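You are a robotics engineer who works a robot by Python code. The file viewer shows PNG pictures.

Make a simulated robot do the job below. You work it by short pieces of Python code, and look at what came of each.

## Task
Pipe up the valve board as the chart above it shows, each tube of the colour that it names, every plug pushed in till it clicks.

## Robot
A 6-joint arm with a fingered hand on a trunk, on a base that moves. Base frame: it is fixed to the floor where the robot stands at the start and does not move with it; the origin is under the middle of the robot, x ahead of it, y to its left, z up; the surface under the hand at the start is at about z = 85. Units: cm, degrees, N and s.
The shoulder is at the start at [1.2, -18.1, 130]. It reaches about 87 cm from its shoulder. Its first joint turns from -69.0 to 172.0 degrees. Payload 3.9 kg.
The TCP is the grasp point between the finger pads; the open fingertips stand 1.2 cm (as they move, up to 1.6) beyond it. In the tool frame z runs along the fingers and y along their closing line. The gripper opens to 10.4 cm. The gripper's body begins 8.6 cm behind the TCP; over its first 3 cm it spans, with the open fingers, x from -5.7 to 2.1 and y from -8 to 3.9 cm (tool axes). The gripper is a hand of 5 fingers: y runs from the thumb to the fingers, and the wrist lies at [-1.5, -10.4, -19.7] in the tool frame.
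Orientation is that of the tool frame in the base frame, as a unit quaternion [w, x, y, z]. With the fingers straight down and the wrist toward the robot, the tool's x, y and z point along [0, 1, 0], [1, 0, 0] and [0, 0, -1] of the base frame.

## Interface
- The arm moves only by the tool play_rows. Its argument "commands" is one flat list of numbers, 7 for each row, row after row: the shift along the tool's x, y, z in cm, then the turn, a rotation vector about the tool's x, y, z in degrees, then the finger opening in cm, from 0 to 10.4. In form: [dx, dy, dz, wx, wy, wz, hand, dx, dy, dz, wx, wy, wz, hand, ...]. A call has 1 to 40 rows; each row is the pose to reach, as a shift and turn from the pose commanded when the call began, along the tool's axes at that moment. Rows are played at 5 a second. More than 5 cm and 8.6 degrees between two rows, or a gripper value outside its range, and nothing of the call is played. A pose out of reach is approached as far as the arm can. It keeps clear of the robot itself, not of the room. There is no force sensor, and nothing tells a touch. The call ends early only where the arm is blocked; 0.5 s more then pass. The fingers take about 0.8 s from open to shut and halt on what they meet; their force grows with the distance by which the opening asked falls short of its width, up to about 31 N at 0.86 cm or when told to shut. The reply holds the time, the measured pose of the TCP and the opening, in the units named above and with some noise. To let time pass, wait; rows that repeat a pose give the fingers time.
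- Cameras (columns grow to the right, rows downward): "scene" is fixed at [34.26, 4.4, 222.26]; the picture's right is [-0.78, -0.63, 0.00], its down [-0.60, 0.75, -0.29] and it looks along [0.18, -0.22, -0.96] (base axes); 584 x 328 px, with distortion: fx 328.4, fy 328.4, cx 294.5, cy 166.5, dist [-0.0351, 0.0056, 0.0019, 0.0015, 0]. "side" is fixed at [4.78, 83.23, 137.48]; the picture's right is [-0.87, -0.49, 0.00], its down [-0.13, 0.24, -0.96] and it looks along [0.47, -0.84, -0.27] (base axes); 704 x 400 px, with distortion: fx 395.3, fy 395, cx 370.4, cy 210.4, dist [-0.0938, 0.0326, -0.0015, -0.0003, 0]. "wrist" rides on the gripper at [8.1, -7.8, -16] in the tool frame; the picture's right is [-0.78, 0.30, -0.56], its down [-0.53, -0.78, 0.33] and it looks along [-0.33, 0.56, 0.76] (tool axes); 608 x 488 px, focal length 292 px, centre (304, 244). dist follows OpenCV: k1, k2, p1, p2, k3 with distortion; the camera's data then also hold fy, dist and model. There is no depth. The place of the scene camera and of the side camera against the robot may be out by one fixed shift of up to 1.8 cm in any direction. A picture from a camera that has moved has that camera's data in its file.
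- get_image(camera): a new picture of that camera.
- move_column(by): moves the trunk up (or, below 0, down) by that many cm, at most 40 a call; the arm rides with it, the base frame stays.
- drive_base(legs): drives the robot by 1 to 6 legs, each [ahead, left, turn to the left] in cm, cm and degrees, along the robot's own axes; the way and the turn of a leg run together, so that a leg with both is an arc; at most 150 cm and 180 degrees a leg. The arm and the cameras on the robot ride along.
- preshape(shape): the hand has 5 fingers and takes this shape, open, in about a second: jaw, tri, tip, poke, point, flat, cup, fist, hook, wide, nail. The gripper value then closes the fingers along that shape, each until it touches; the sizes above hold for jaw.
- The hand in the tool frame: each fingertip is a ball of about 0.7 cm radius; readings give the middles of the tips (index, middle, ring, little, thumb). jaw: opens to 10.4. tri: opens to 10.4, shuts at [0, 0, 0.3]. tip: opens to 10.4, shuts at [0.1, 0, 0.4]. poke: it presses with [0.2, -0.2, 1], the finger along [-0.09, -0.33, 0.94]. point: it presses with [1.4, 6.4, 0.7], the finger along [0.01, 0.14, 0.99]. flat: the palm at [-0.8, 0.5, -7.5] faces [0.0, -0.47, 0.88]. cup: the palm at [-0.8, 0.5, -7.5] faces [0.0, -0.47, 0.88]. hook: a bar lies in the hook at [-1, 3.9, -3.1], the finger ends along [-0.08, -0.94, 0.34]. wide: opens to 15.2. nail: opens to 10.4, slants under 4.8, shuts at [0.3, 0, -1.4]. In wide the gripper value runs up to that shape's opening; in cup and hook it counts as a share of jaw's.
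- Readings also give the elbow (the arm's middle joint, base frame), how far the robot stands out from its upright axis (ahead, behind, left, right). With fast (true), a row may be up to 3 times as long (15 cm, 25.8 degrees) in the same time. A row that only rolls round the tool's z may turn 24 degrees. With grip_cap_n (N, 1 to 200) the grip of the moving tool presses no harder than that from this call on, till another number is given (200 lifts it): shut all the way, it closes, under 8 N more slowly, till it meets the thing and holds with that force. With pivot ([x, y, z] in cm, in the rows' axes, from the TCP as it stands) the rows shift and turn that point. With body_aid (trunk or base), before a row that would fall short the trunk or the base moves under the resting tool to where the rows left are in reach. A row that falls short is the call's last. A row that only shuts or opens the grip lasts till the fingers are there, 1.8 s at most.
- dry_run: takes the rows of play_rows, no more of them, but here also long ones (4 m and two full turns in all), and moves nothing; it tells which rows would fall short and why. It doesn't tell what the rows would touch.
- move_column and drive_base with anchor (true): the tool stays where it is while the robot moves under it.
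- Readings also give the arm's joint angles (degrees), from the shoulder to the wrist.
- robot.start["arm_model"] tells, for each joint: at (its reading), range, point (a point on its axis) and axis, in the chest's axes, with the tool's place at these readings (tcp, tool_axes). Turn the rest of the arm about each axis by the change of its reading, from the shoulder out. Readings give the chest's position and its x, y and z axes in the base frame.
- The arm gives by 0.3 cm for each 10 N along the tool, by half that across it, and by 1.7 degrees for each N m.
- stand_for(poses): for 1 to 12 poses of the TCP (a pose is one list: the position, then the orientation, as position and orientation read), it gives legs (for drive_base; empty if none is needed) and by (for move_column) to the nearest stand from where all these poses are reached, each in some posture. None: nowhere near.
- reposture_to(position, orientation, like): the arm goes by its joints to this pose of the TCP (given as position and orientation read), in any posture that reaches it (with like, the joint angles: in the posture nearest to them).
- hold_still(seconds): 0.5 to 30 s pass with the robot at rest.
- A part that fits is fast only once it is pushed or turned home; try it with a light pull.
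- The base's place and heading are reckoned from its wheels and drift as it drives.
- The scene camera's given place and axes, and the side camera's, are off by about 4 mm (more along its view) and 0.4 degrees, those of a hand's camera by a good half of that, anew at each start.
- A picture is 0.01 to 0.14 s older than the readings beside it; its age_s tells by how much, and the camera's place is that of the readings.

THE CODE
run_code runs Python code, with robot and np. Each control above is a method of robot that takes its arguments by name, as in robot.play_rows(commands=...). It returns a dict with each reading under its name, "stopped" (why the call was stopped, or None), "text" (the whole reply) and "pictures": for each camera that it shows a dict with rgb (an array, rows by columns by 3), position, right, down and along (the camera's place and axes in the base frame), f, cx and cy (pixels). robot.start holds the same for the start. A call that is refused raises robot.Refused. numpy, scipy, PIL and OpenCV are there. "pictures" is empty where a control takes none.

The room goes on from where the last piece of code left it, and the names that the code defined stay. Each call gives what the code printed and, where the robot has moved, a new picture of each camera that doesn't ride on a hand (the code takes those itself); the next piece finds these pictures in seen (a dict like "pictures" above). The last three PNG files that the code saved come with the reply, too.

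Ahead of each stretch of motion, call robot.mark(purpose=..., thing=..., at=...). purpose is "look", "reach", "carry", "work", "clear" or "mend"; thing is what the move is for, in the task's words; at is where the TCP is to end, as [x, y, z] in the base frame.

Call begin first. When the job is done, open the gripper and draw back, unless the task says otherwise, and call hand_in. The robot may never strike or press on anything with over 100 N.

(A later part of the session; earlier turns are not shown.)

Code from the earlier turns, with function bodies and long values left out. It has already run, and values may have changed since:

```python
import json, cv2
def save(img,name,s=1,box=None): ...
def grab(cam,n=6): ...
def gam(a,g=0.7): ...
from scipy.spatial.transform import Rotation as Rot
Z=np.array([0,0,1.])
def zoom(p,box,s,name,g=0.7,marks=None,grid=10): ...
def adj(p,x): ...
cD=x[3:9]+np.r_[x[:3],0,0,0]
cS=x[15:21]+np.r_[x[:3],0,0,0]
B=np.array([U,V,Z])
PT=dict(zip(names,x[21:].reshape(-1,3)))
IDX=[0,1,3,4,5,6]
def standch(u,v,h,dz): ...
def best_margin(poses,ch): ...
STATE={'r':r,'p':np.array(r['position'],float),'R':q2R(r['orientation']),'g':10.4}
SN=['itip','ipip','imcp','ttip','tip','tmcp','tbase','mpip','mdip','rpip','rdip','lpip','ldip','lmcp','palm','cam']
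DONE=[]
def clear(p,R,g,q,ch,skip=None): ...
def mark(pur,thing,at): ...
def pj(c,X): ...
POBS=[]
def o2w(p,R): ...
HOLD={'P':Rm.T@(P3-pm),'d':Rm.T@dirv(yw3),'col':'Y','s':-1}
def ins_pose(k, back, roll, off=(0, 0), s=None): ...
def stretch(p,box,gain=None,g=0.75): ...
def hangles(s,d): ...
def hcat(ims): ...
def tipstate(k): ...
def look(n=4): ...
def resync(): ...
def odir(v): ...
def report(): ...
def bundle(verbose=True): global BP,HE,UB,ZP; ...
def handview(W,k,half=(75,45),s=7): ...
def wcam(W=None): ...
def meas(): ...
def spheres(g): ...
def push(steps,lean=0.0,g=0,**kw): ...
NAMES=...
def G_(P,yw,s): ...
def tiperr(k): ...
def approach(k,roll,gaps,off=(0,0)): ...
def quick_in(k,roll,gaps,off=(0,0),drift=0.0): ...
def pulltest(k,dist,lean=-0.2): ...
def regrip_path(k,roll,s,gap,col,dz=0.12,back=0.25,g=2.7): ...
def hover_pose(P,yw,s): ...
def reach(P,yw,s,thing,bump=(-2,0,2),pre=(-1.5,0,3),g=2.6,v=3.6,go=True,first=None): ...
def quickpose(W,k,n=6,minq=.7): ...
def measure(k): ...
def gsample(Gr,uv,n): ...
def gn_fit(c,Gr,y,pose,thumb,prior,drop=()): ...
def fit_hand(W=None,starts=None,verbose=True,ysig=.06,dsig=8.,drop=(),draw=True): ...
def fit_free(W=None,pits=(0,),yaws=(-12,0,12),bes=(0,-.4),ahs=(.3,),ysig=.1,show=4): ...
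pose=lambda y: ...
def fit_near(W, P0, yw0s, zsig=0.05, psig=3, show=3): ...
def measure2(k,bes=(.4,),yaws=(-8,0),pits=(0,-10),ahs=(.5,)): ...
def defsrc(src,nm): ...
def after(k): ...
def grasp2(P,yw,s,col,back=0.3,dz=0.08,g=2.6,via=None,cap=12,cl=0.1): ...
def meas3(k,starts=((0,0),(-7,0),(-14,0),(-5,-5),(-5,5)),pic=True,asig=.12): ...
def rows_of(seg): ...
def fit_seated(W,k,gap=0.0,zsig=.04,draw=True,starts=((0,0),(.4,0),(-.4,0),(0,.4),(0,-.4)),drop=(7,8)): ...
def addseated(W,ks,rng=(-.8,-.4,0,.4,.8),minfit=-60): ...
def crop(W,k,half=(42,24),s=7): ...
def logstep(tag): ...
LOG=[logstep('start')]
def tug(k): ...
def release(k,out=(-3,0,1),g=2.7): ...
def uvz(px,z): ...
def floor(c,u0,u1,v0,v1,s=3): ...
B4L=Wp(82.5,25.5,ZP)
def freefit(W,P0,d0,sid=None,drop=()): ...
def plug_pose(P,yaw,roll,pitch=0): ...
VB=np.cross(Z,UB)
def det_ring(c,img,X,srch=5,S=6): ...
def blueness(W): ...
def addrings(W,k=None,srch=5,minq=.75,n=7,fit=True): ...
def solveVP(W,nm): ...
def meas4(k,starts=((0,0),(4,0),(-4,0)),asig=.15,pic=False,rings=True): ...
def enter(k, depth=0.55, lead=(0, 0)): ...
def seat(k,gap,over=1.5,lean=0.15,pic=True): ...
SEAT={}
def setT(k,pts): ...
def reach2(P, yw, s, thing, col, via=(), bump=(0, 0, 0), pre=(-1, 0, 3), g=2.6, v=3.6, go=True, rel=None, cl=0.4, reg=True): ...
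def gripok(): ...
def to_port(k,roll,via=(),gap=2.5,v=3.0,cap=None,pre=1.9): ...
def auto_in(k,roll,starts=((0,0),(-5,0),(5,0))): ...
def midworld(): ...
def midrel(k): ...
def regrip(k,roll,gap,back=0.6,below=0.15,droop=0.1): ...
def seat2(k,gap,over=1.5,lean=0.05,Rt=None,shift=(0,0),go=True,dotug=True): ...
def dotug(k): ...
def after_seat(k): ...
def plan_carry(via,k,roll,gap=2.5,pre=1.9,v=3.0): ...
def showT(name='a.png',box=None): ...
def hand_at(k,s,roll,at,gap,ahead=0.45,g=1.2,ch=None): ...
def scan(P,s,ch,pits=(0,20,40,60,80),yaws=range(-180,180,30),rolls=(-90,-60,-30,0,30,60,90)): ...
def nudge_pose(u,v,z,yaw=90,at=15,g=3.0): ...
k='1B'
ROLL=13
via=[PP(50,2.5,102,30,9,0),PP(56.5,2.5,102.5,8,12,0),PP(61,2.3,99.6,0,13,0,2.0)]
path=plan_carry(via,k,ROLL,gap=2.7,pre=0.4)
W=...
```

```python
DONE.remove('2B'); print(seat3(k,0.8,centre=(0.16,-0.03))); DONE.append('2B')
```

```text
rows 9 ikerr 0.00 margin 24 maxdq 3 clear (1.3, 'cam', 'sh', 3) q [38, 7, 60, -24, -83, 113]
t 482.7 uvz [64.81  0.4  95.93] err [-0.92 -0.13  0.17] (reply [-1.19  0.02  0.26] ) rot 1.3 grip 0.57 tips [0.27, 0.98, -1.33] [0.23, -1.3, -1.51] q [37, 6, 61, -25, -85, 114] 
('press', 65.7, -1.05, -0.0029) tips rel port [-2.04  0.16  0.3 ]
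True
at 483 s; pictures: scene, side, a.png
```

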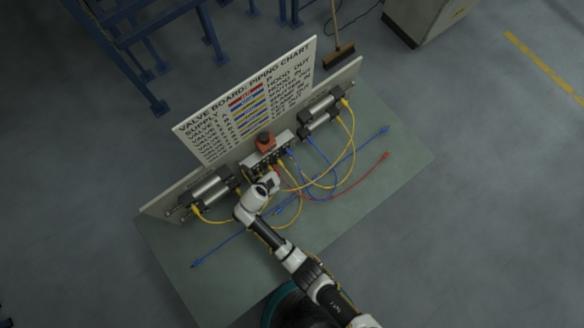

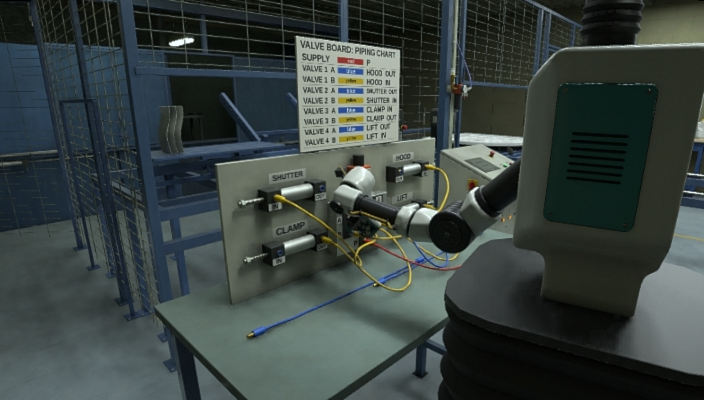

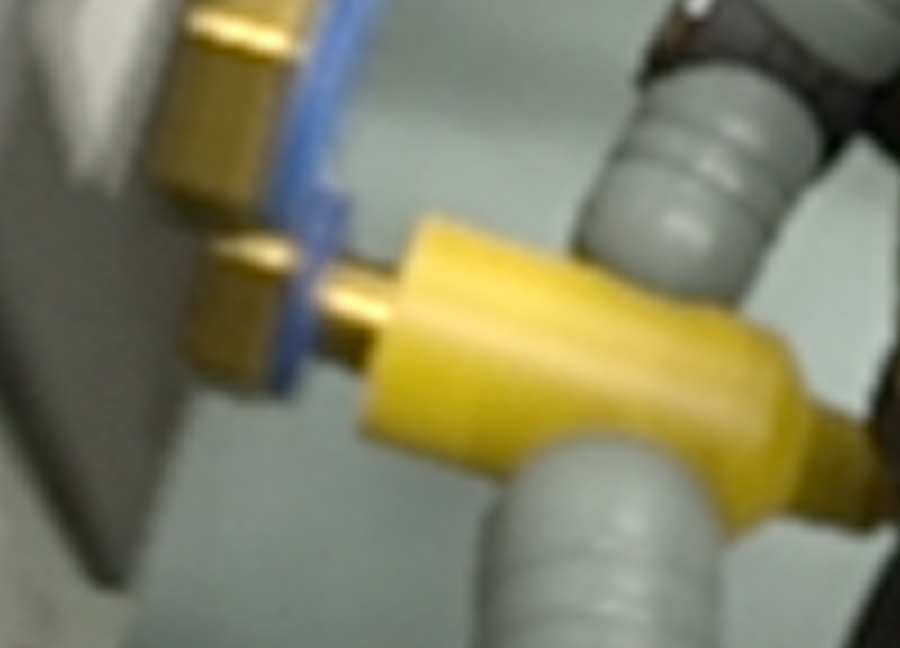

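```python
W=look(8); print(STATE['r']['fingertips']); report(); pm,Rm=meas(); print('rotvec (uvz) deg',B@Rot.from_matrix(Rm@STATE['R'].T).as_rotvec(degrees=True))
pw,Rw=o2w(pm,Rm); sp=spheres(0.9); M=np.array([UB,VB,Z])
for n,s_ in zip(SN,sp): 
    if n in('ipip','mpip','rpip','lpip','mdip','cam','tip'): print(n,(M@(pw+Rw@s_[:3]-PT['2B'])).round(1),s_[3])
D=grab('side',8); S=grab('scene',8)
save(hcat([cv2.resize(gam(W['rgb'][130:400,180:450]).astype(np.uint8),None,fx=3,fy=3,interpolation=cv2.INTER_CUBIC),cv2.resize(gam(D['rgb'][160:280,310:410]).astype(np.uint8),None,fx=6,fy=6,interpolation=cv2.INTER_CUBIC)]),'a.png'); save(crop(W,k,(50,36),9),'c.png')
```

```text
[[0.27, 0.98, -1.33], [-0.85, -0.22, -5.95], [-2.53, -0.36, -6.53], [-3.65, -0.44, -7.14], [0.23, -1.3, -1.51]]
t 482.7 uvz [64.81  0.4  95.93] err [-0.91 -0.13  0.17] (reply [-1.19  0.02  0.26] ) rot 1.2 grip 0.57 tips [0.27, 0.98, -1.33] [0.23, -1.3, -1.51] q [37, 6, 61, -25, -85, 114] 
rotvec (uvz) deg [-0.47  0.18 -1.11]
ipip [-3.5  0.5  1.9] 0.9
tip [-2.2  8.2  1.9] 0.95
mpip [-4.3  1.4  0.7] 0.8
mdip [-3.9  3.9  1.1] 0.75
rpip [-6.   1.5  0.6] 0.8
lpip [-7.5  1.8  0.6] 0.8
cam [-0.8  8.9 19.3] 2.2
at 483 s; pictures: a.png, c.png
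```

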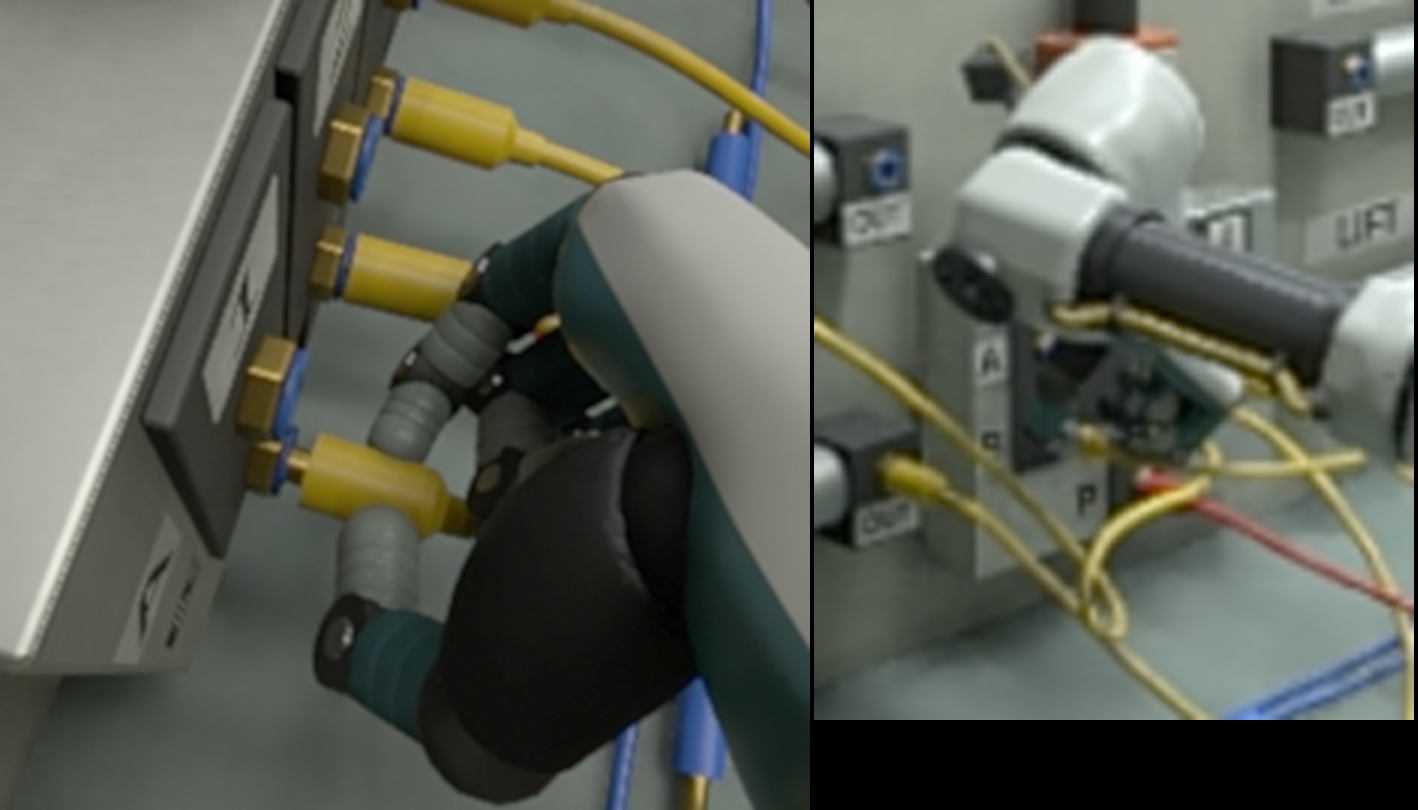

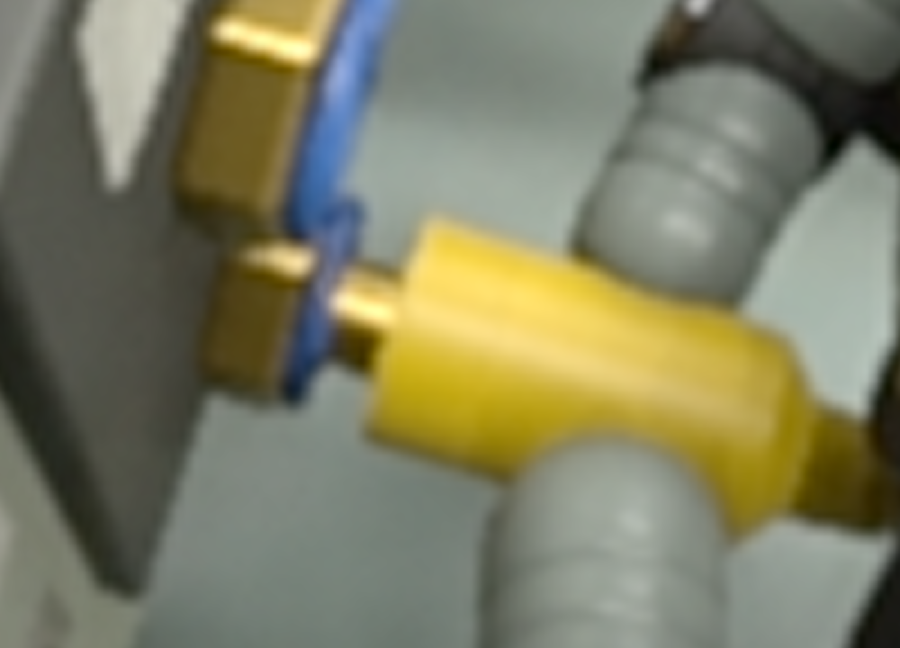

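```python
import inspect
W=look(8)
print(STATE['r']['text'] if 'text' in STATE['r'] else STATE['r'])
print(logstep('x')[:4], midrel('1B'), HOLD)
save(gam(W['rgb']).astype(np.uint8),'a.png',2)
save(crop(W,'1B',(50,36),9),'b.png')
D=grab('side',16); S=grab('scene',16)
m=pjd(adj(D,cD),PT['1B'])[0]; m2=pjd(adj(S,cS),PT['1B'])[0]
a=cv2.resize(gam(D['rgb'])[int(m[1])-45:int(m[1])+45,int(m[0])-45:int(m[0])+75].astype(np.uint8),None,fx=7,fy=7,interpolation=cv2.INTER_CUBIC)
b=cv2.resize(gam(S['rgb'])[int(m2[1])-45:int(m2[1])+45,int(m2[0])-60:int(m2[0])+60].astype(np.uint8),None,fx=7,fy=7,interpolation=cv2.INTER_CUBIC)
save(hcat([a,b]),'c.png')
```

```text
clock: 482.7
position: [62.77, -14.97, 96.01]
orientation: [-0.069, 0.953, -0.186, 0.231]
grip_width: 0.57
shape: nail
fingertips: [[0.27, 0.98, -1.33], [-0.85, -0.22, -5.95], [-2.53, -0.36, -6.53], [-3.65, -0.44, -7.14], [0.23, -1.3, -1.51]]
joint angles: [37.4, 6.1, 0.0, 61.3, -25.3, -84.9, 113.8]
elbow: [26.69, 2.56, 110.13]
joints allow a turn about the tool's z of: [50.0, -190.0]
trunk travel left (down, up): [-44.7, 1.0]
robot x, y, heading: [4.32, 25.15, -1.9]
stands out: [61.4, 31.3, 29.6, 43.5]
chest position: [0.83, 25.15, 134.25]
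chest axes: [[0.9993, -0.038, 0.0028], [0.038, 0.9993, 0.0006], [-0.0029, -0.0005, 1.0]]
('x', 65.7, -1.05, -0.0029) [-2.03  0.15  0.3 ] {'P': array([ 0.54, -0.11, -0.95]), 'd': array([ 0.91, -0.06,  0.4 ]), 'col': 'Y', 's': 1, 'fit': np.float64(-72.25957827286533), 'ah': np.float64(0.30469560817529057)}
at 483 s; pictures: a.png, b.png, c.png
```

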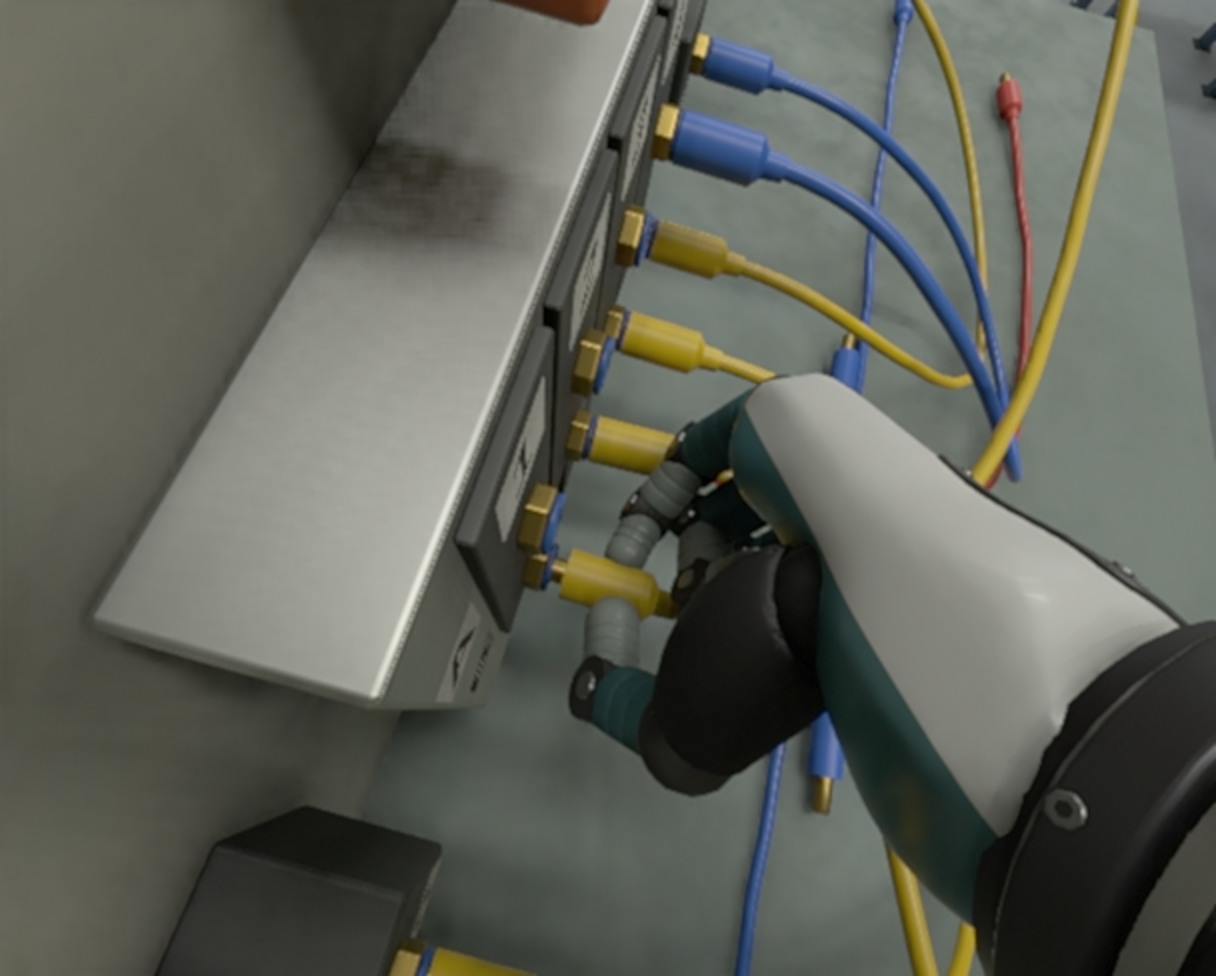

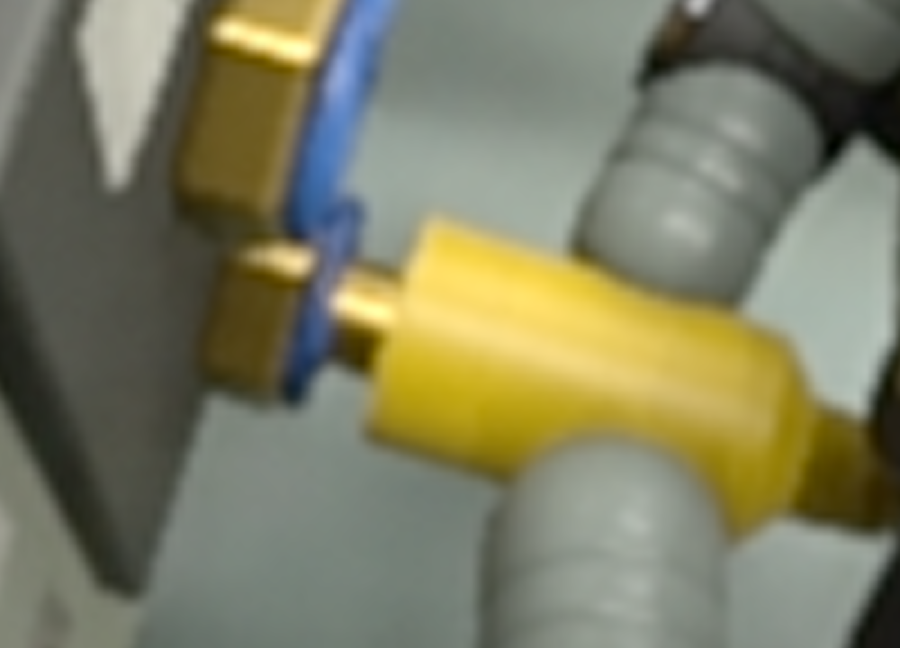

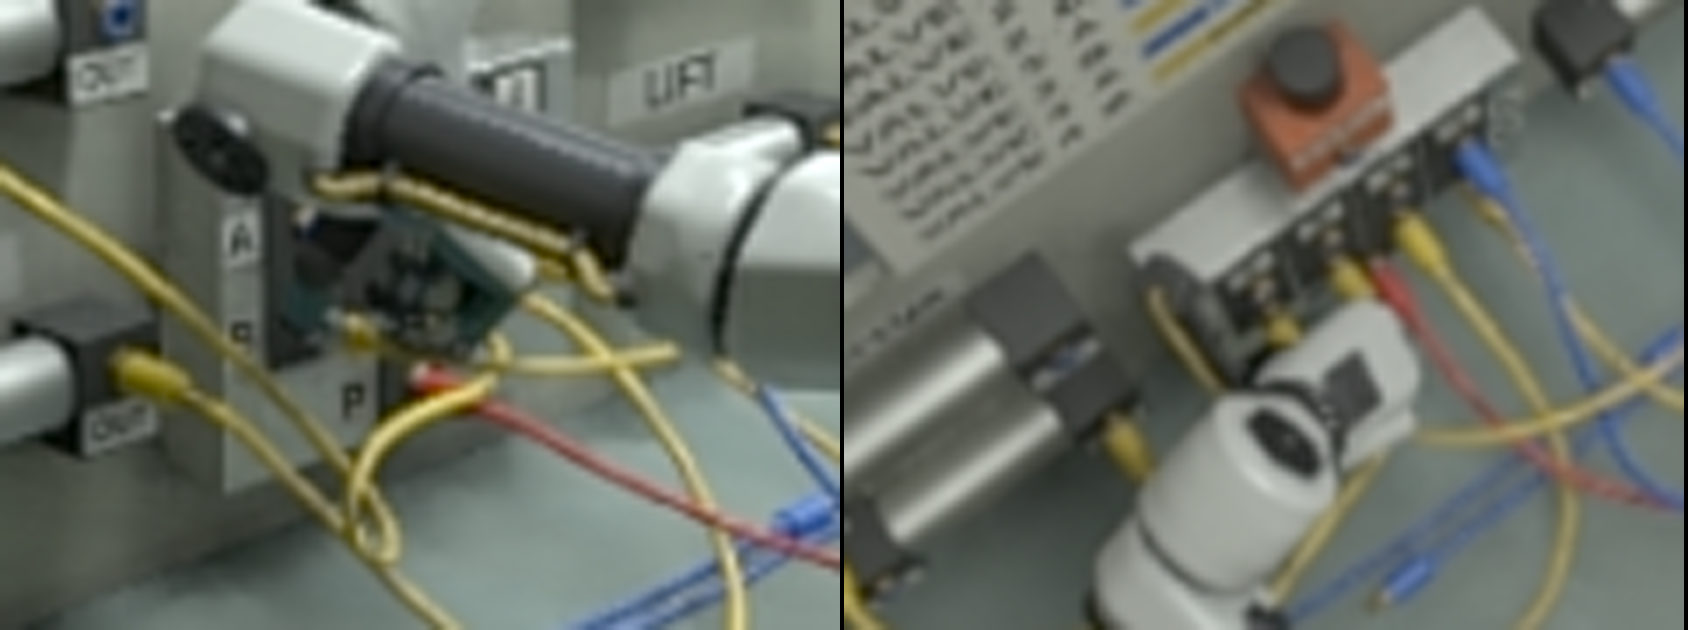

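```python
for k,v in SEAT.items(): print(k,[l[:4] for l in v])
pm,Rm=o2w(*meas())
for nm,x in dict(cam=[8.1,-7.8,-16],wrist=[-1.5,-10.4,-19.7],mid=[-0.85,-0.22,-5.95],ring=[-2.53,-0.36,-6.53],little=[-3.65,-0.44,-7.14],pipm=[-1.1,3.5,-4],pipl=[-4.3,3,-5.5],idx=[.27,.98,-1.33],th=[.23,-1.3,-1.51]).items():
    print(nm,(B@(pm+Rm@np.array(x))).round(1))
print((B@PT['1B']).round(2),(B@PT['2B']).round(2))
print(clear(*meas(),0) if False else '')
```

```text
2B [('press', 67.05, -1.03, 0.0049), ('tug', 65.73, 0.02, 0.0093)]
4B [('press', 67.03, -1.25, 0.0057), ('tug', 65.4, 0.12, 0.0114)]
LII [('press', 67.17, -0.94, 0.005), ('tug', 65.85, 0.1, 0.0095)]
LIO [('press', 67.37, -1.08, 0.0053), ('tug', 65.91, 0.22, 0.0105)]
4A [('press', 65.66, -0.49, 0.008), ('tug', 64.85, 0.17, 0.0107)]
HOI [('press', 65.21, -0.58, 0.0074), ('tug', 64.25, 0.18, 0.01)]
1B [('press', 65.7, -1.05, -0.0029)]
cam [ 66.5   6.2 115.1]
wrist [ 56.5   9.6 115. ]
mid [ 62.4   1.9 100.9]
ring [ 60.6   2.2 100.7]
little [ 59.3   2.3 100.8]
pipm [62.7 -1.4 98.3]
pipl [59.2 -0.6 98.4]
idx [65.3  1.3 97. ]
th [65.3  3.5 97.6]
[67.34  2.28 97.02] [67.35 -2.33 97.02]
    C=o2wP(np.vstack([C,[k[0] for k in e]]))@B.T; rad=np.array(rad+[k[1] for k in e]); nm+=[k[2] for k in e]
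    best=(99,'','')
    bx=dict(BOX)
    for k in PORTS:
        if k==skip: continue
        c=B@PT[k]; bx[k]=((c[0]-(3.8 if k in DONE else 0),c[0]+1),(c[1]-.8,c[1]+.8),(c[2]-.8,c[2]+.8))
    for k,b in bx.items():
        b=np.array(b); dd=np.linalg.norm(np.maximum(0,np.maximum(b[:,0]-C,C-b[:,1])),axis=1)-rad
        if k=='table': dd[[0,3]]=99; dd[4]+=1
        i=dd.argmin()
        if dd[i]<best[0]: best=(round(float(dd[i]),1),nm[i],k)
    return best

    e=logstep('x')[2]; dist=-e*1.0+0.38; n=int(np.ceil(dist/0.55)); push([-dist*(i+1)/n for i in range(n)],0.0); return logstep('tug')

at 483 s; pictures: none, as the robot has not moved
```

```python
print([l[:4] for l in LOG][-10:])
pm,Rm=o2w(*meas())
s=spheres(0.6); C=(pm+s[:,:3]@Rm.T)@B.T
for n_,c,r_ in zip(SN,C,s[:,3]):
    out=[]
    for k in ('2B','3B','P'):
        a=B@PT[k]; 
        # body cyl
        t=np.clip(c[0],a[0]-3.3,a[0]); rad=np.hypot(c[1]-a[1],c[2]-a[2]); d1=np.hypot(c[0]-t,max(0,rad-.8))-r_
        t=np.clip(c[0],a[0]-4.6,a[0]); d2=np.hypot(c[0]-t,max(0,rad-.45))-r_
        out.append((k,round(d1,1),round(d2,1)))
    print(n_,c.round(1),out)
print(hangles(1,HOLD['d']))
print((B@Rm).round(2))
Sx=grab('scene',24); c=adj(Sx,cS); m2=pjd(c,PT['2B']-3*UB)[0]
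bx=(int(m2[0])-30,int(m2[1])-22,int(m2[0])+30,int(m2[1])+22)
save(cv2.resize(gam(Sx['rgb'])[bx[1]:bx[3],bx[0]:bx[2]].astype(np.uint8),None,fx=16,fy=16,interpolation=cv2.INTER_CUBIC),'a.png')
W=look(12); m=pj(wcam(W),PT['2B']-3*UB)[0]; bx=(int(m[0]-70),int(m[1]-50),int(m[0]+70),int(m[1]+90)); save(zoom(stretch(W,bx),bx,8,None,grid=0),'b.png')
```

```text
[('start', 64.97, -0.09, 0.0099), ('press', 67.62, -0.96, 0.0054), ('a', 66.51, 0.04, 0.0103), ('p0', 66.26, 0.16, 0.0108), ('p1', 66.01, 0.27, 0.0118), ('p2', 65.76, 0.31, 0.0123)]
itip [65.2  0.9 97. ] [('2B', np.float64(1.7), np.float64(2.0)), ('3B', np.float64(6.3), np.float64(6.6)), ('P', np.float64(5.7), np.float64(6.1))]
ipip [63.8 -1.8 98.9] [('2B', np.float64(0.3), np.float64(0.6)), ('3B', np.float64(3.8), np.float64(4.1)), ('P', np.float64(5.5), np.float64(5.8))]
imcp [ 62.5  -1.8 102.6] [('2B', np.float64(3.7), np.float64(3.8)), ('3B', np.float64(5.7), np.float64(5.8)), ('P', np.float64(8.7), np.float64(8.9))]
ttip [65.3  3.7 97.6] [('2B', np.float64(4.5), np.float64(4.9)), ('3B', np.float64(9.1), np.float64(9.5)), ('P', np.float64(8.3), np.float64(8.7))]
tip [65.1  5.9 98.9] [('2B', np.float64(6.7), np.float64(7.0)), ('3B', np.float64(11.2), np.float64(11.6)), ('P', np.float64(10.7), np.float64(11.0))]
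tmcp [ 63.3   6.4 102.6] [('2B', np.float64(8.3), np.float64(8.6)), ('3B', np.float64(12.4), np.float64(12.7)), ('P', np.float64(13.0), np.float64(13.3))]
tbase [ 61.7   5.7 105.9] [('2B', np.float64(9.6), np.float64(9.8)), ('3B', np.float64(13.1), np.float64(13.3)), ('P', np.float64(14.6), np.float64(14.9))]
mpip [63.1 -1.  97.7] [('2B', np.float64(0.4), np.float64(0.3)), ('3B', np.float64(4.5), np.float64(4.8)), ('P', np.float64(5.0), np.float64(5.3))]
mdip [63.4  1.6 98.1] [('2B', np.float64(2.6), np.float64(2.9)), ('3B', np.float64(7.1), np.float64(7.4)), ('P', np.float64(7.0), np.float64(7.3))]
rpip [61.4 -0.8 97.6] [('2B', np.float64(2.0), np.float64(1.0)), ('3B', np.float64(5.2), np.float64(5.1)), ('P', np.float64(5.5), np.float64(5.4))]
rdip [61.6  1.8 98.2] [('2B', np.float64(3.5), np.float64(3.3)), ('3B', np.float64(7.6), np.float64(7.7)), ('P', np.float64(7.5), np.float64(7.6))]
lpip [59.8 -0.5 97.7] [('2B', np.float64(3.6), np.float64(2.5)), ('3B', np.float64(6.3), np.float64(5.9)), ('P', np.float64(6.5), np.float64(6.2))]
ldip [60.1  1.9 98.2] [('2B', np.float64(4.6), np.float64(4.0)), ('3B', np.float64(8.3), np.float64(8.1)), ('P', np.float64(8.2), np.float64(8.1))]
lmcp [ 57.8  -0.7 100.8] [('2B', np.float64(5.8), np.float64(4.9)), ('3B', np.float64(7.8), np.float64(7.2)), ('P', np.float64(9.3), np.float64(8.9))]
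palm [ 59.3   3.7 106.6] [('2B', np.float64(7.9), np.float64(7.8)), ('3B', np.float64(10.7), np.float64(10.7)), ('P', np.float64(12.8), np.float64(12.8))]
cam [ 66.5   6.6 116.3] [('2B', np.float64(18.2), np.float64(18.6)), ('3B', np.float64(20.6), np.float64(20.9)), ('P', np.float64(23.5), np.float64(23.8))]
(np.float64(-4.302226975312241), np.float64(-3.6766751815489513))
[[ 0.9  -0.07  0.43]
 [-0.15 -0.97  0.17]
 [ 0.41 -0.22 -0.89]]
at 483 s; pictures: a.png, b.png
```

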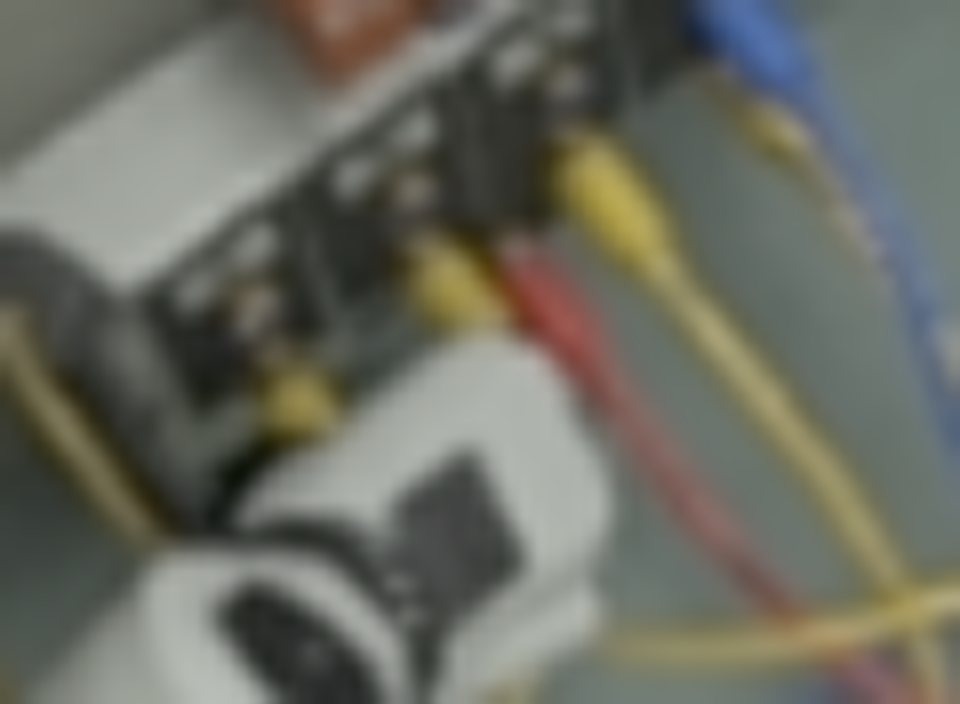

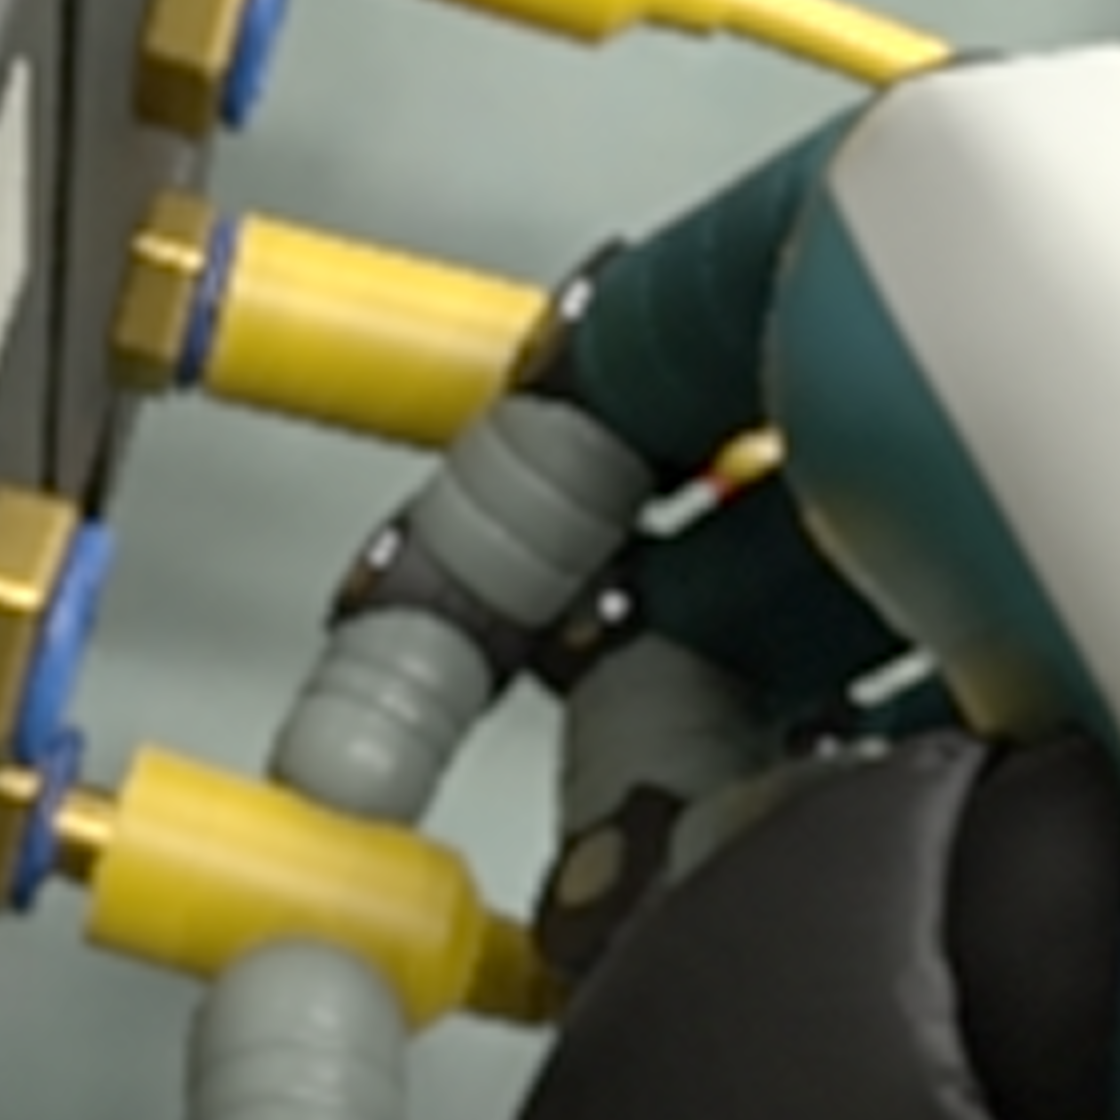

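```python
M=np.array([odir(UB),odir(VB),Z])
es=[]
for i in range(4):
    look(6); pm,Rm=meas(); ft=np.array(STATE['r']['fingertips']); mid=(ft[0]+ft[4])/2
    from scipy.spatial.transform import Rotation as Rot
    es.append(np.r_[M@(pm+Rm@mid-STATE['p']-STATE['R']@mid), np.degrees(M@Rot.from_matrix(Rm@STATE['R'].T).as_rotvec())])
print(np.round(es,2)); print(np.mean(es,0).round(2))
```

```text
[[-0.91 -0.13  0.18 -0.47  0.18 -1.11]
 [-0.91 -0.13  0.18 -0.47  0.18 -1.11]
 [-0.91 -0.13  0.18 -0.47  0.18 -1.11]
 [-0.91 -0.13  0.18 -0.47  0.18 -1.11]]
[-0.91 -0.13  0.18 -0.47  0.18 -1.11]
at 483 s; pictures: none, as the robot has not moved
```

```python
k='1B'
mark('work','press the plug home in '+NAMES[k],ins_pose(k,0,ROLL)[0])
wiggle(k,(0.05,0.12),add=0.3)
pm,Rm=meas(); ft=np.array(STATE['r']['fingertips']); mid=(ft[0]+ft[4])/2
print(np.r_[M@(pm+Rm@mid-STATE['p']-STATE['R']@mid), np.degrees(M@Rot.from_matrix(Rm@STATE['R'].T).as_rotvec())].round(2),ft[[0,4]])
```

```text
t 484.7 uvz [65.13  0.35 96.02] err [-0.89 -0.22  0.15] (reply [-1.03 -0.27  0.19] ) rot 1.1 grip 0.53 tips [0.27, 0.96, -1.24] [0.12, -1.29, -1.52] q [38, 6, 60, -25, -84, 113] 
('press', 66.0, -0.96, -0.0018) tips rel port [-1.74  0.13  0.34]
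[-0.89 -0.22  0.15 -0.71  0.23 -0.82] [[ 0.27  0.96 -1.24]
 [ 0.12 -1.29 -1.52]]
at 485 s; pictures: scene, side, a.png
```

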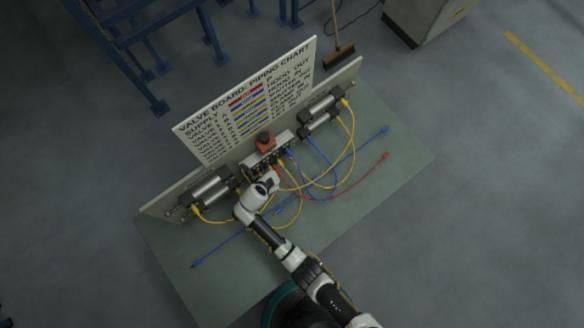

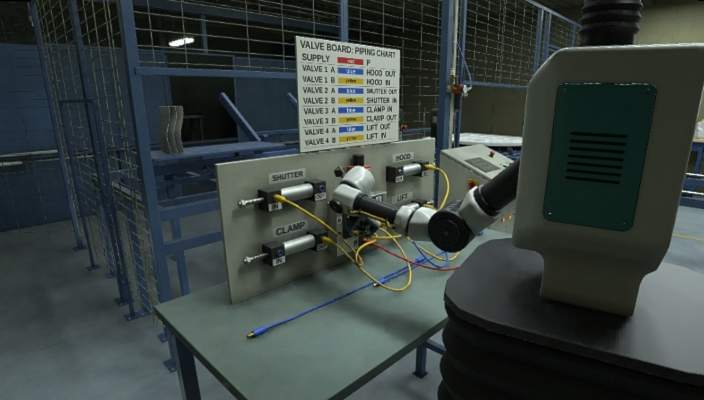

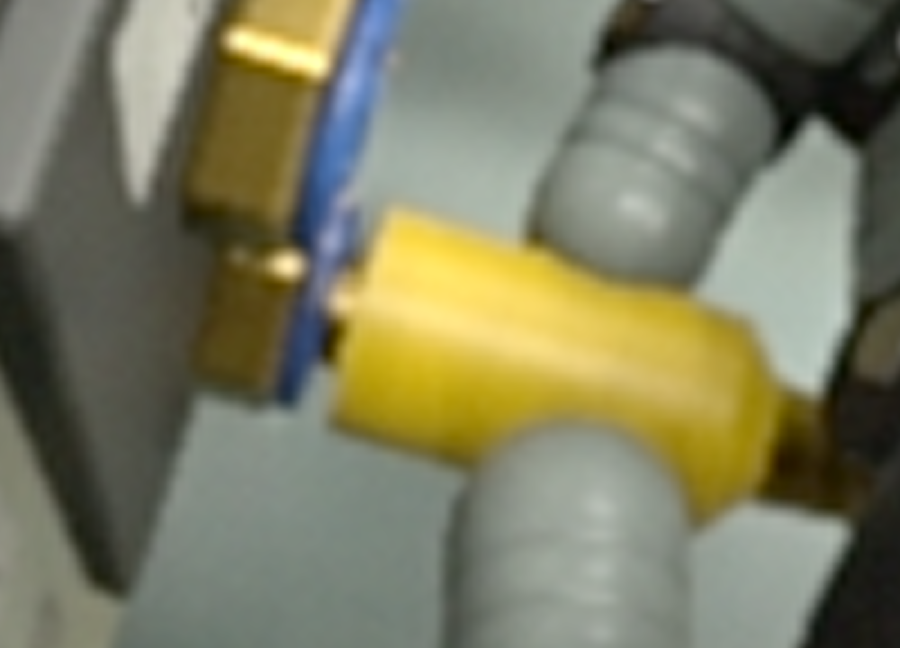

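```python
wiggle(k,(0.0,0.05),add=0.42,r=0.1,seq=((0,0),(1,0),(0,1),(0,0)))
pm,Rm=meas(); ft=np.array(STATE['r']['fingertips']); mid=(ft[0]+ft[4])/2
print(np.r_[M@(pm+Rm@mid-STATE['p']-STATE['R']@mid), np.degrees(M@Rot.from_matrix(Rm@STATE['R'].T).as_rotvec())].round(2),ft[[0,4]])
```

```text
t 485.8 uvz [65.4   0.3  96.03] err [-1.05 -0.27  0.11] (reply [-1.17 -0.21  0.24] ) rot 1.1 grip 0.53 tips [0.27, 0.96, -1.24] [-0.03, -1.31, -1.51] q [39, 6, 59, -25, -84, 113] 
('press', 66.42, -1.1, -0.0028) tips rel port [-1.54  0.1   0.31]
[-1.04 -0.27  0.11 -0.65  0.4  -0.79] [[ 0.27  0.96 -1.24]
 [-0.03 -1.31 -1.51]]
at 486 s; pictures: scene, side, a.png
```

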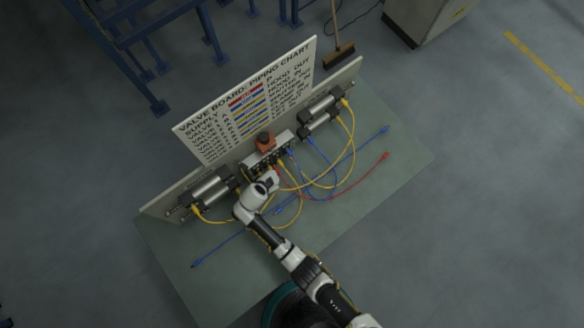

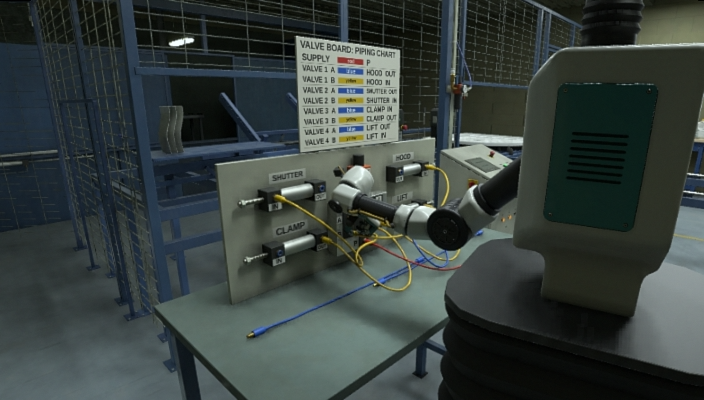

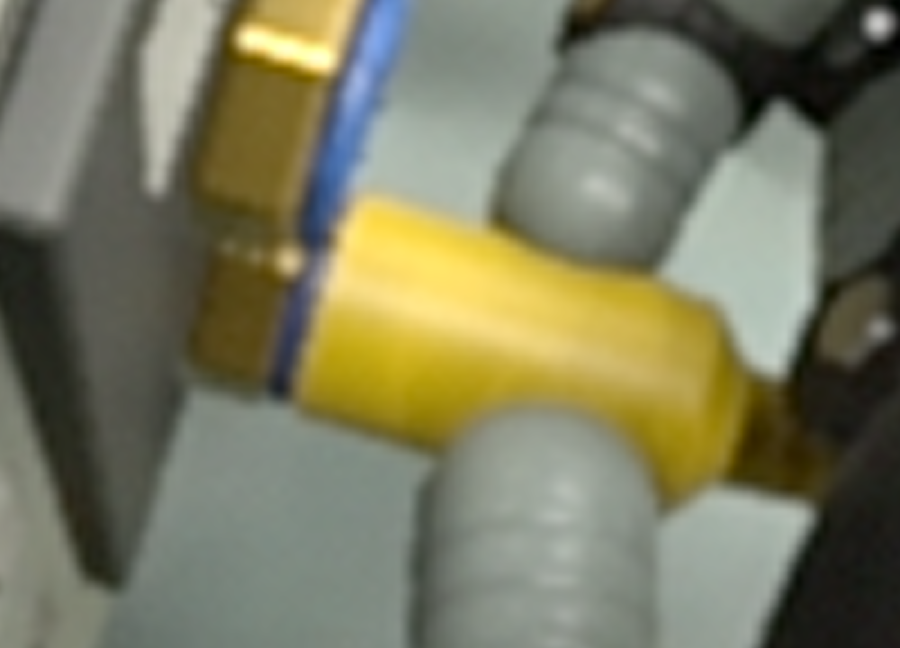

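```python
def dev():
    pm,Rm=meas(); ft=np.array(STATE['r']['fingertips']); mid=(ft[0]+ft[4])/2
    print('dev',np.r_[M@(pm+Rm@mid-STATE['p']-STATE['R']@mid), np.degrees(M@Rot.from_matrix(Rm@STATE['R'].T).as_rotvec())].round(2),ft[[0,4]].tolist(),STATE['r']['chest axes'][2][0],midrel(k))
mark('work','light pull on the plug in '+NAMES[k],ins_pose(k,0,ROLL)[0])
push([-0.35,-0.7]); dev(); L=logstep('t'); save(crop(L[4],k,(50,36),9),'a.png')
```

```text
t 486.4 uvz [65.29  0.4  96.12] err [-0.45 -0.18  0.19] (reply [-0.5  -0.23  0.25] ) rot 0.8 grip 0.5 tips [0.27, 0.96, -1.24] [0.11, -1.36, -1.39] q [38, 6, 61, -25, -84, 113] 
dev [-0.44 -0.17  0.2  -0.49  0.17 -0.61] [[0.27, 0.96, -1.24], [0.11, -1.36, -1.39]] 0.0001 [-1.55  0.23  0.38]
at 486 s; pictures: scene, side, a.png
```

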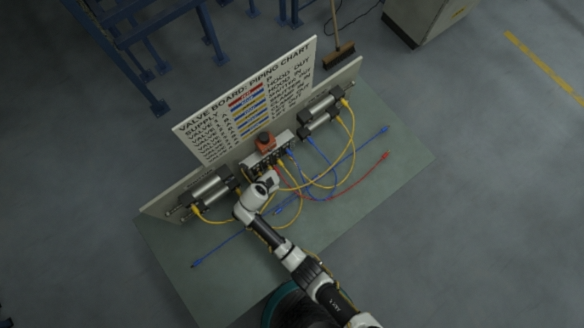

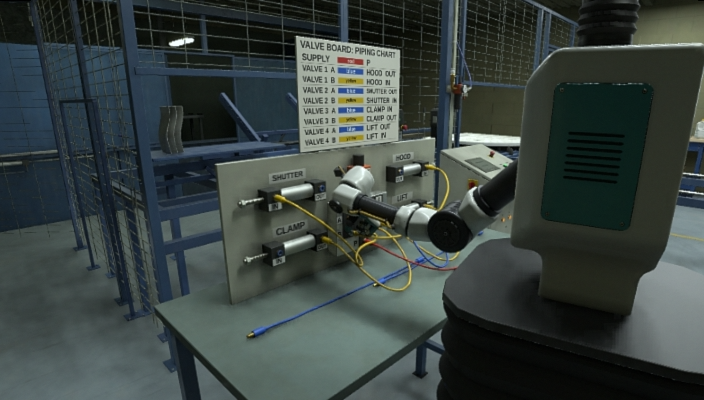

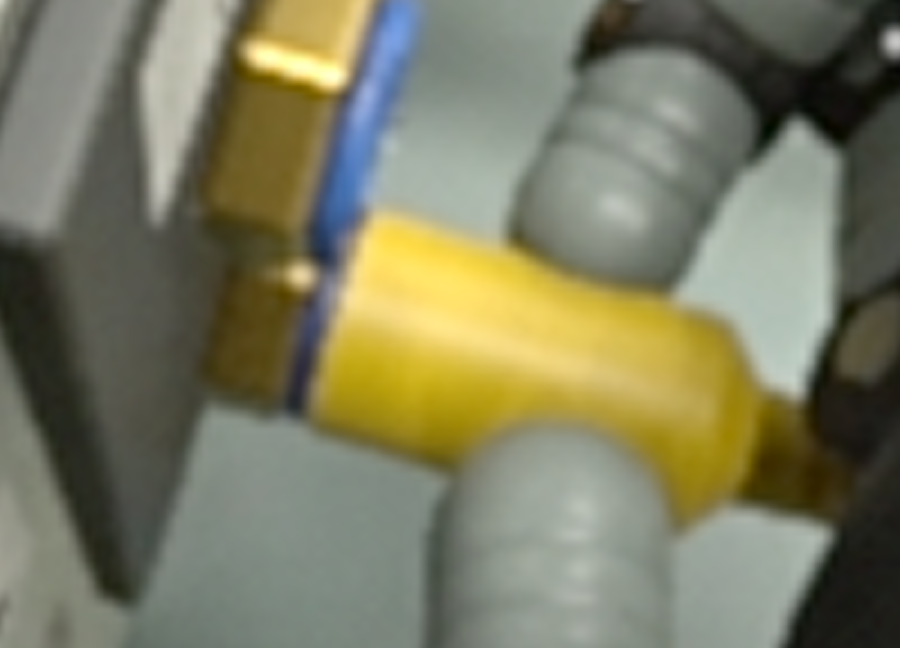

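```python
push([-0.4,-0.78]); dev(); L2=logstep('tug'); SEAT[k]=(SEAT[k][0],L2); save(hcat([crop(l[4],k,(42,30),9) for l in SEAT[k]]),'a.png')
```

```text
t 487.1 uvz [65.17  0.47 96.14] err [ 0.21 -0.13  0.22] (reply [ 0.16 -0.04  0.23] ) rot 0.5 grip 0.44 tips [0.24, 1.17, -1.2] [0.14, -1.27, -1.35] q [37, 6, 63, -25, -85, 112] 
dev [ 0.21 -0.11  0.22 -0.48  0.04 -0.17] [[0.24, 1.17, -1.2], [0.14, -1.27, -1.35]] 0.0025 [-1.67  0.14  0.34]
at 487 s; pictures: scene, side, a.png
```

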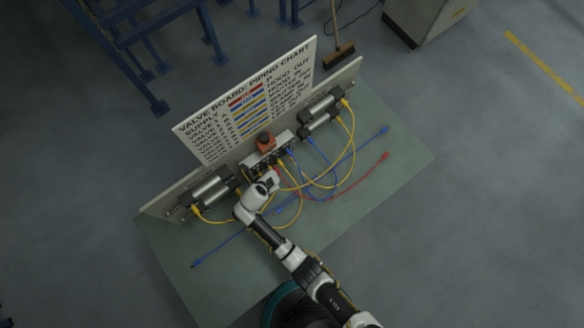

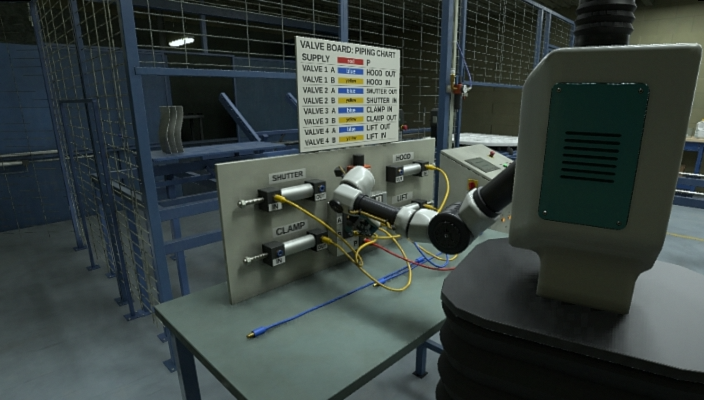

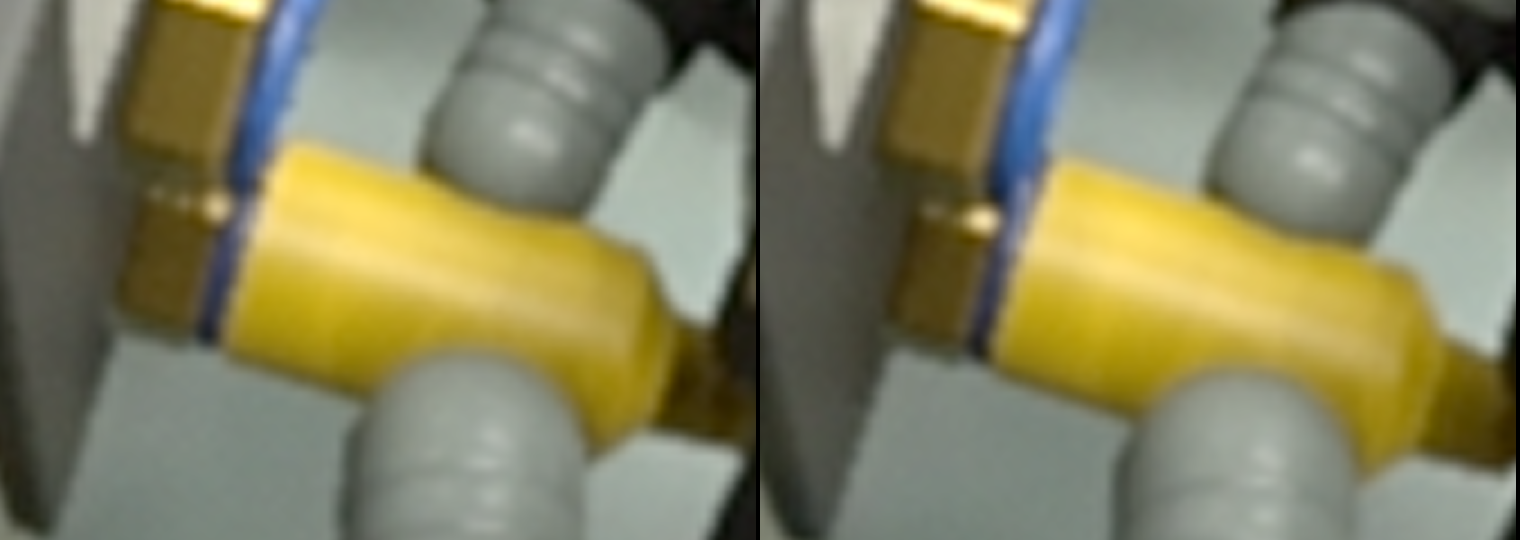

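```python
def tdist(u,v): return np.hypot(max(29-u,0,u-86.5),max(-64.5-v,0,v-55))
P4=B4L.copy()
res=[]
gp=G_(P4,90,-1)[0]
for u in range(95,141,7):
  for v in range(20,96,8):
    if tdist(u,v)<34: continue
    for h in (-105,-120,-135,-150,-165,-180):
        ch=standch(u,v,h,4.5); m,Q=best_margin(gp,ch)
        if m.min()>8:
            q=np.zeros(7); q[IDX]=Q[0]
            res.append((int(m.min()),u,v,h,np.round(Q[0]).astype(int).tolist()))
res.sort(key=lambda a:(-a[2],a[1]))
for r_ in res[:60]: print(r_)
```

```text
(10, 137, 52, -105, [32, 10, 38, -43, -95, 57])
(9, 130, 44, -120, [20, -5, 58, -59, -97, 50])
(15, 137, 44, -120, [28, 1, 46, -53, -91, 51])
(14, 137, 36, -120, [14, 6, 66, -49, -93, 45])
(11, 137, 36, -135, [24, -6, 50, -63, -84, 44])
(12, 137, 28, -120, [1, 13, 80, -42, -95, 44])
(10, 137, 28, -135, [13, 0, 67, -58, -84, 38])
(8, 130, 20, -120, [-18, 13, 98, -42, -97, 47])
(10, 137, 20, -120, [-12, 22, 90, -33, -95, 47])
(11, 137, 20, -135, [3, 7, 79, -50, -83, 35])
at 487 s; pictures: none, as the robot has not moved
```

```python
res=[]
for dz in (4.5,-6,-16):
 for u in range(120,152,7):
  for v in range(4,80,10):
    if tdist(u,v)<33: continue
    for h in (-90,-105,-120,-135,-150,-165,-180):
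        ch=standch(u,v,h,dz); m,Q=best_margin(gp,ch)
        if m.min()>12:
            res.append((int(m.min()),u,v,h,dz,np.round(Q[0]).astype(int).tolist()))
res.sort(key=lambda a:(-a[2],-a[0]))
import itertools
for v,g_ in itertools.groupby(res,key=lambda a:a[2]):
    for r_ in list(g_)[:9]: print(r_)
```

```text
(14, 134, 44, -120, 4.5, [24, -1, 51, -56, -94, 50])
(12, 148, 44, -120, -6, [41, 11, 41, -48, -91, 39])
(17, 148, 34, -90, 4.5, [-22, 49, 76, 9, -95, 73])
(17, 141, 34, -135, -6, [27, -2, 67, -59, -92, 27])
(17, 148, 34, -135, -6, [37, 3, 50, -55, -86, 31])
(16, 141, 34, -120, 4.5, [15, 11, 62, -45, -90, 44])
(15, 141, 34, -135, 4.5, [28, -2, 46, -60, -81, 44])
(15, 148, 34, -135, -16, [40, 4, 63, -54, -95, 17])
(14, 148, 34, -120, 4.5, [26, 16, 44, -42, -81, 46])
(13, 148, 34, -105, 4.5, [6, 31, 62, -21, -91, 52])
(12, 134, 34, -120, 4.5, [8, 5, 74, -50, -96, 44])
(21, 148, 24, -120, 4.5, [9, 25, 64, -31, -84, 44])
(20, 148, 24, -135, -6, [24, 13, 70, -45, -87, 24])
(19, 148, 24, -150, -6, [35, -3, 53, -59, -77, 24])
(18, 148, 24, -150, -16, [39, -4, 66, -58, -86, 9])
(17, 141, 24, -135, 4.5, [14, 6, 66, -52, -81, 37])
(16, 148, 24, -135, 4.5, [25, 11, 47, -50, -74, 40])
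(15, 148, 24, -105, 4.5, [-16, 42, 77, -7, -91, 61])
(15, 141, 24, -135, -6, [14, 8, 85, -50, -93, 21])
(14, 141, 24, -120, 4.5, [-1, 21, 79, -34, -92, 45])
(26, 148, 14, -150, -6, [26, 7, 68, -49, -77, 16])
(25, 148, 14, -135, 4.5, [12, 20, 62, -39, -73, 36])
(23, 148, 14, -120, 4.5, [-8, 36, 75, -19, -83, 49])
(21, 148, 14, -150, -16, [31, 8, 80, -46, -87, 3])
(19, 141, 14, -135, 4.5, [1, 17, 78, -41, -81, 36])
(18, 148, 14, -135, -6, [11, 25, 82, -32, -88, 24])
(16, 141, 14, -150, -16, [21, 3, 96, -51, -92, -1])
(15, 141, 14, -120, 4.5, [-18, 33, 89, -22, -90, 53])
(15, 148, 14, -150, 4.5, [27, 6, 45, -56, -64, 34])
(31, 148, 4, -150, -6, [18, 19, 76, -36, -76, 14])
(29, 148, 4, -135, 4.5, [0, 31, 69, -27, -70, 39])
(27, 141, 4, -135, 4.5, [-12, 30, 85, -28, -78, 42])
(24, 141, 4, -150, -6, [6, 18, 93, -37, -82, 14])
(24, 148, 4, -165, -6, [31, 2, 61, -51, -65, 10])
(24, 148, 4, -165, -16, [35, 2, 74, -46, -76, -4])
(22, 134, 4, -135, 4.5, [-22, 26, 96, -32, -82, 45])
(21, 127, 4, -135, 4.5, [-31, 20, 105, -39, -84, 46])
(20, 141, 4, -150, 4.5, [6, 14, 74, -44, -68, 28])
at 487 s; pictures: none, as the robot has not moved
```

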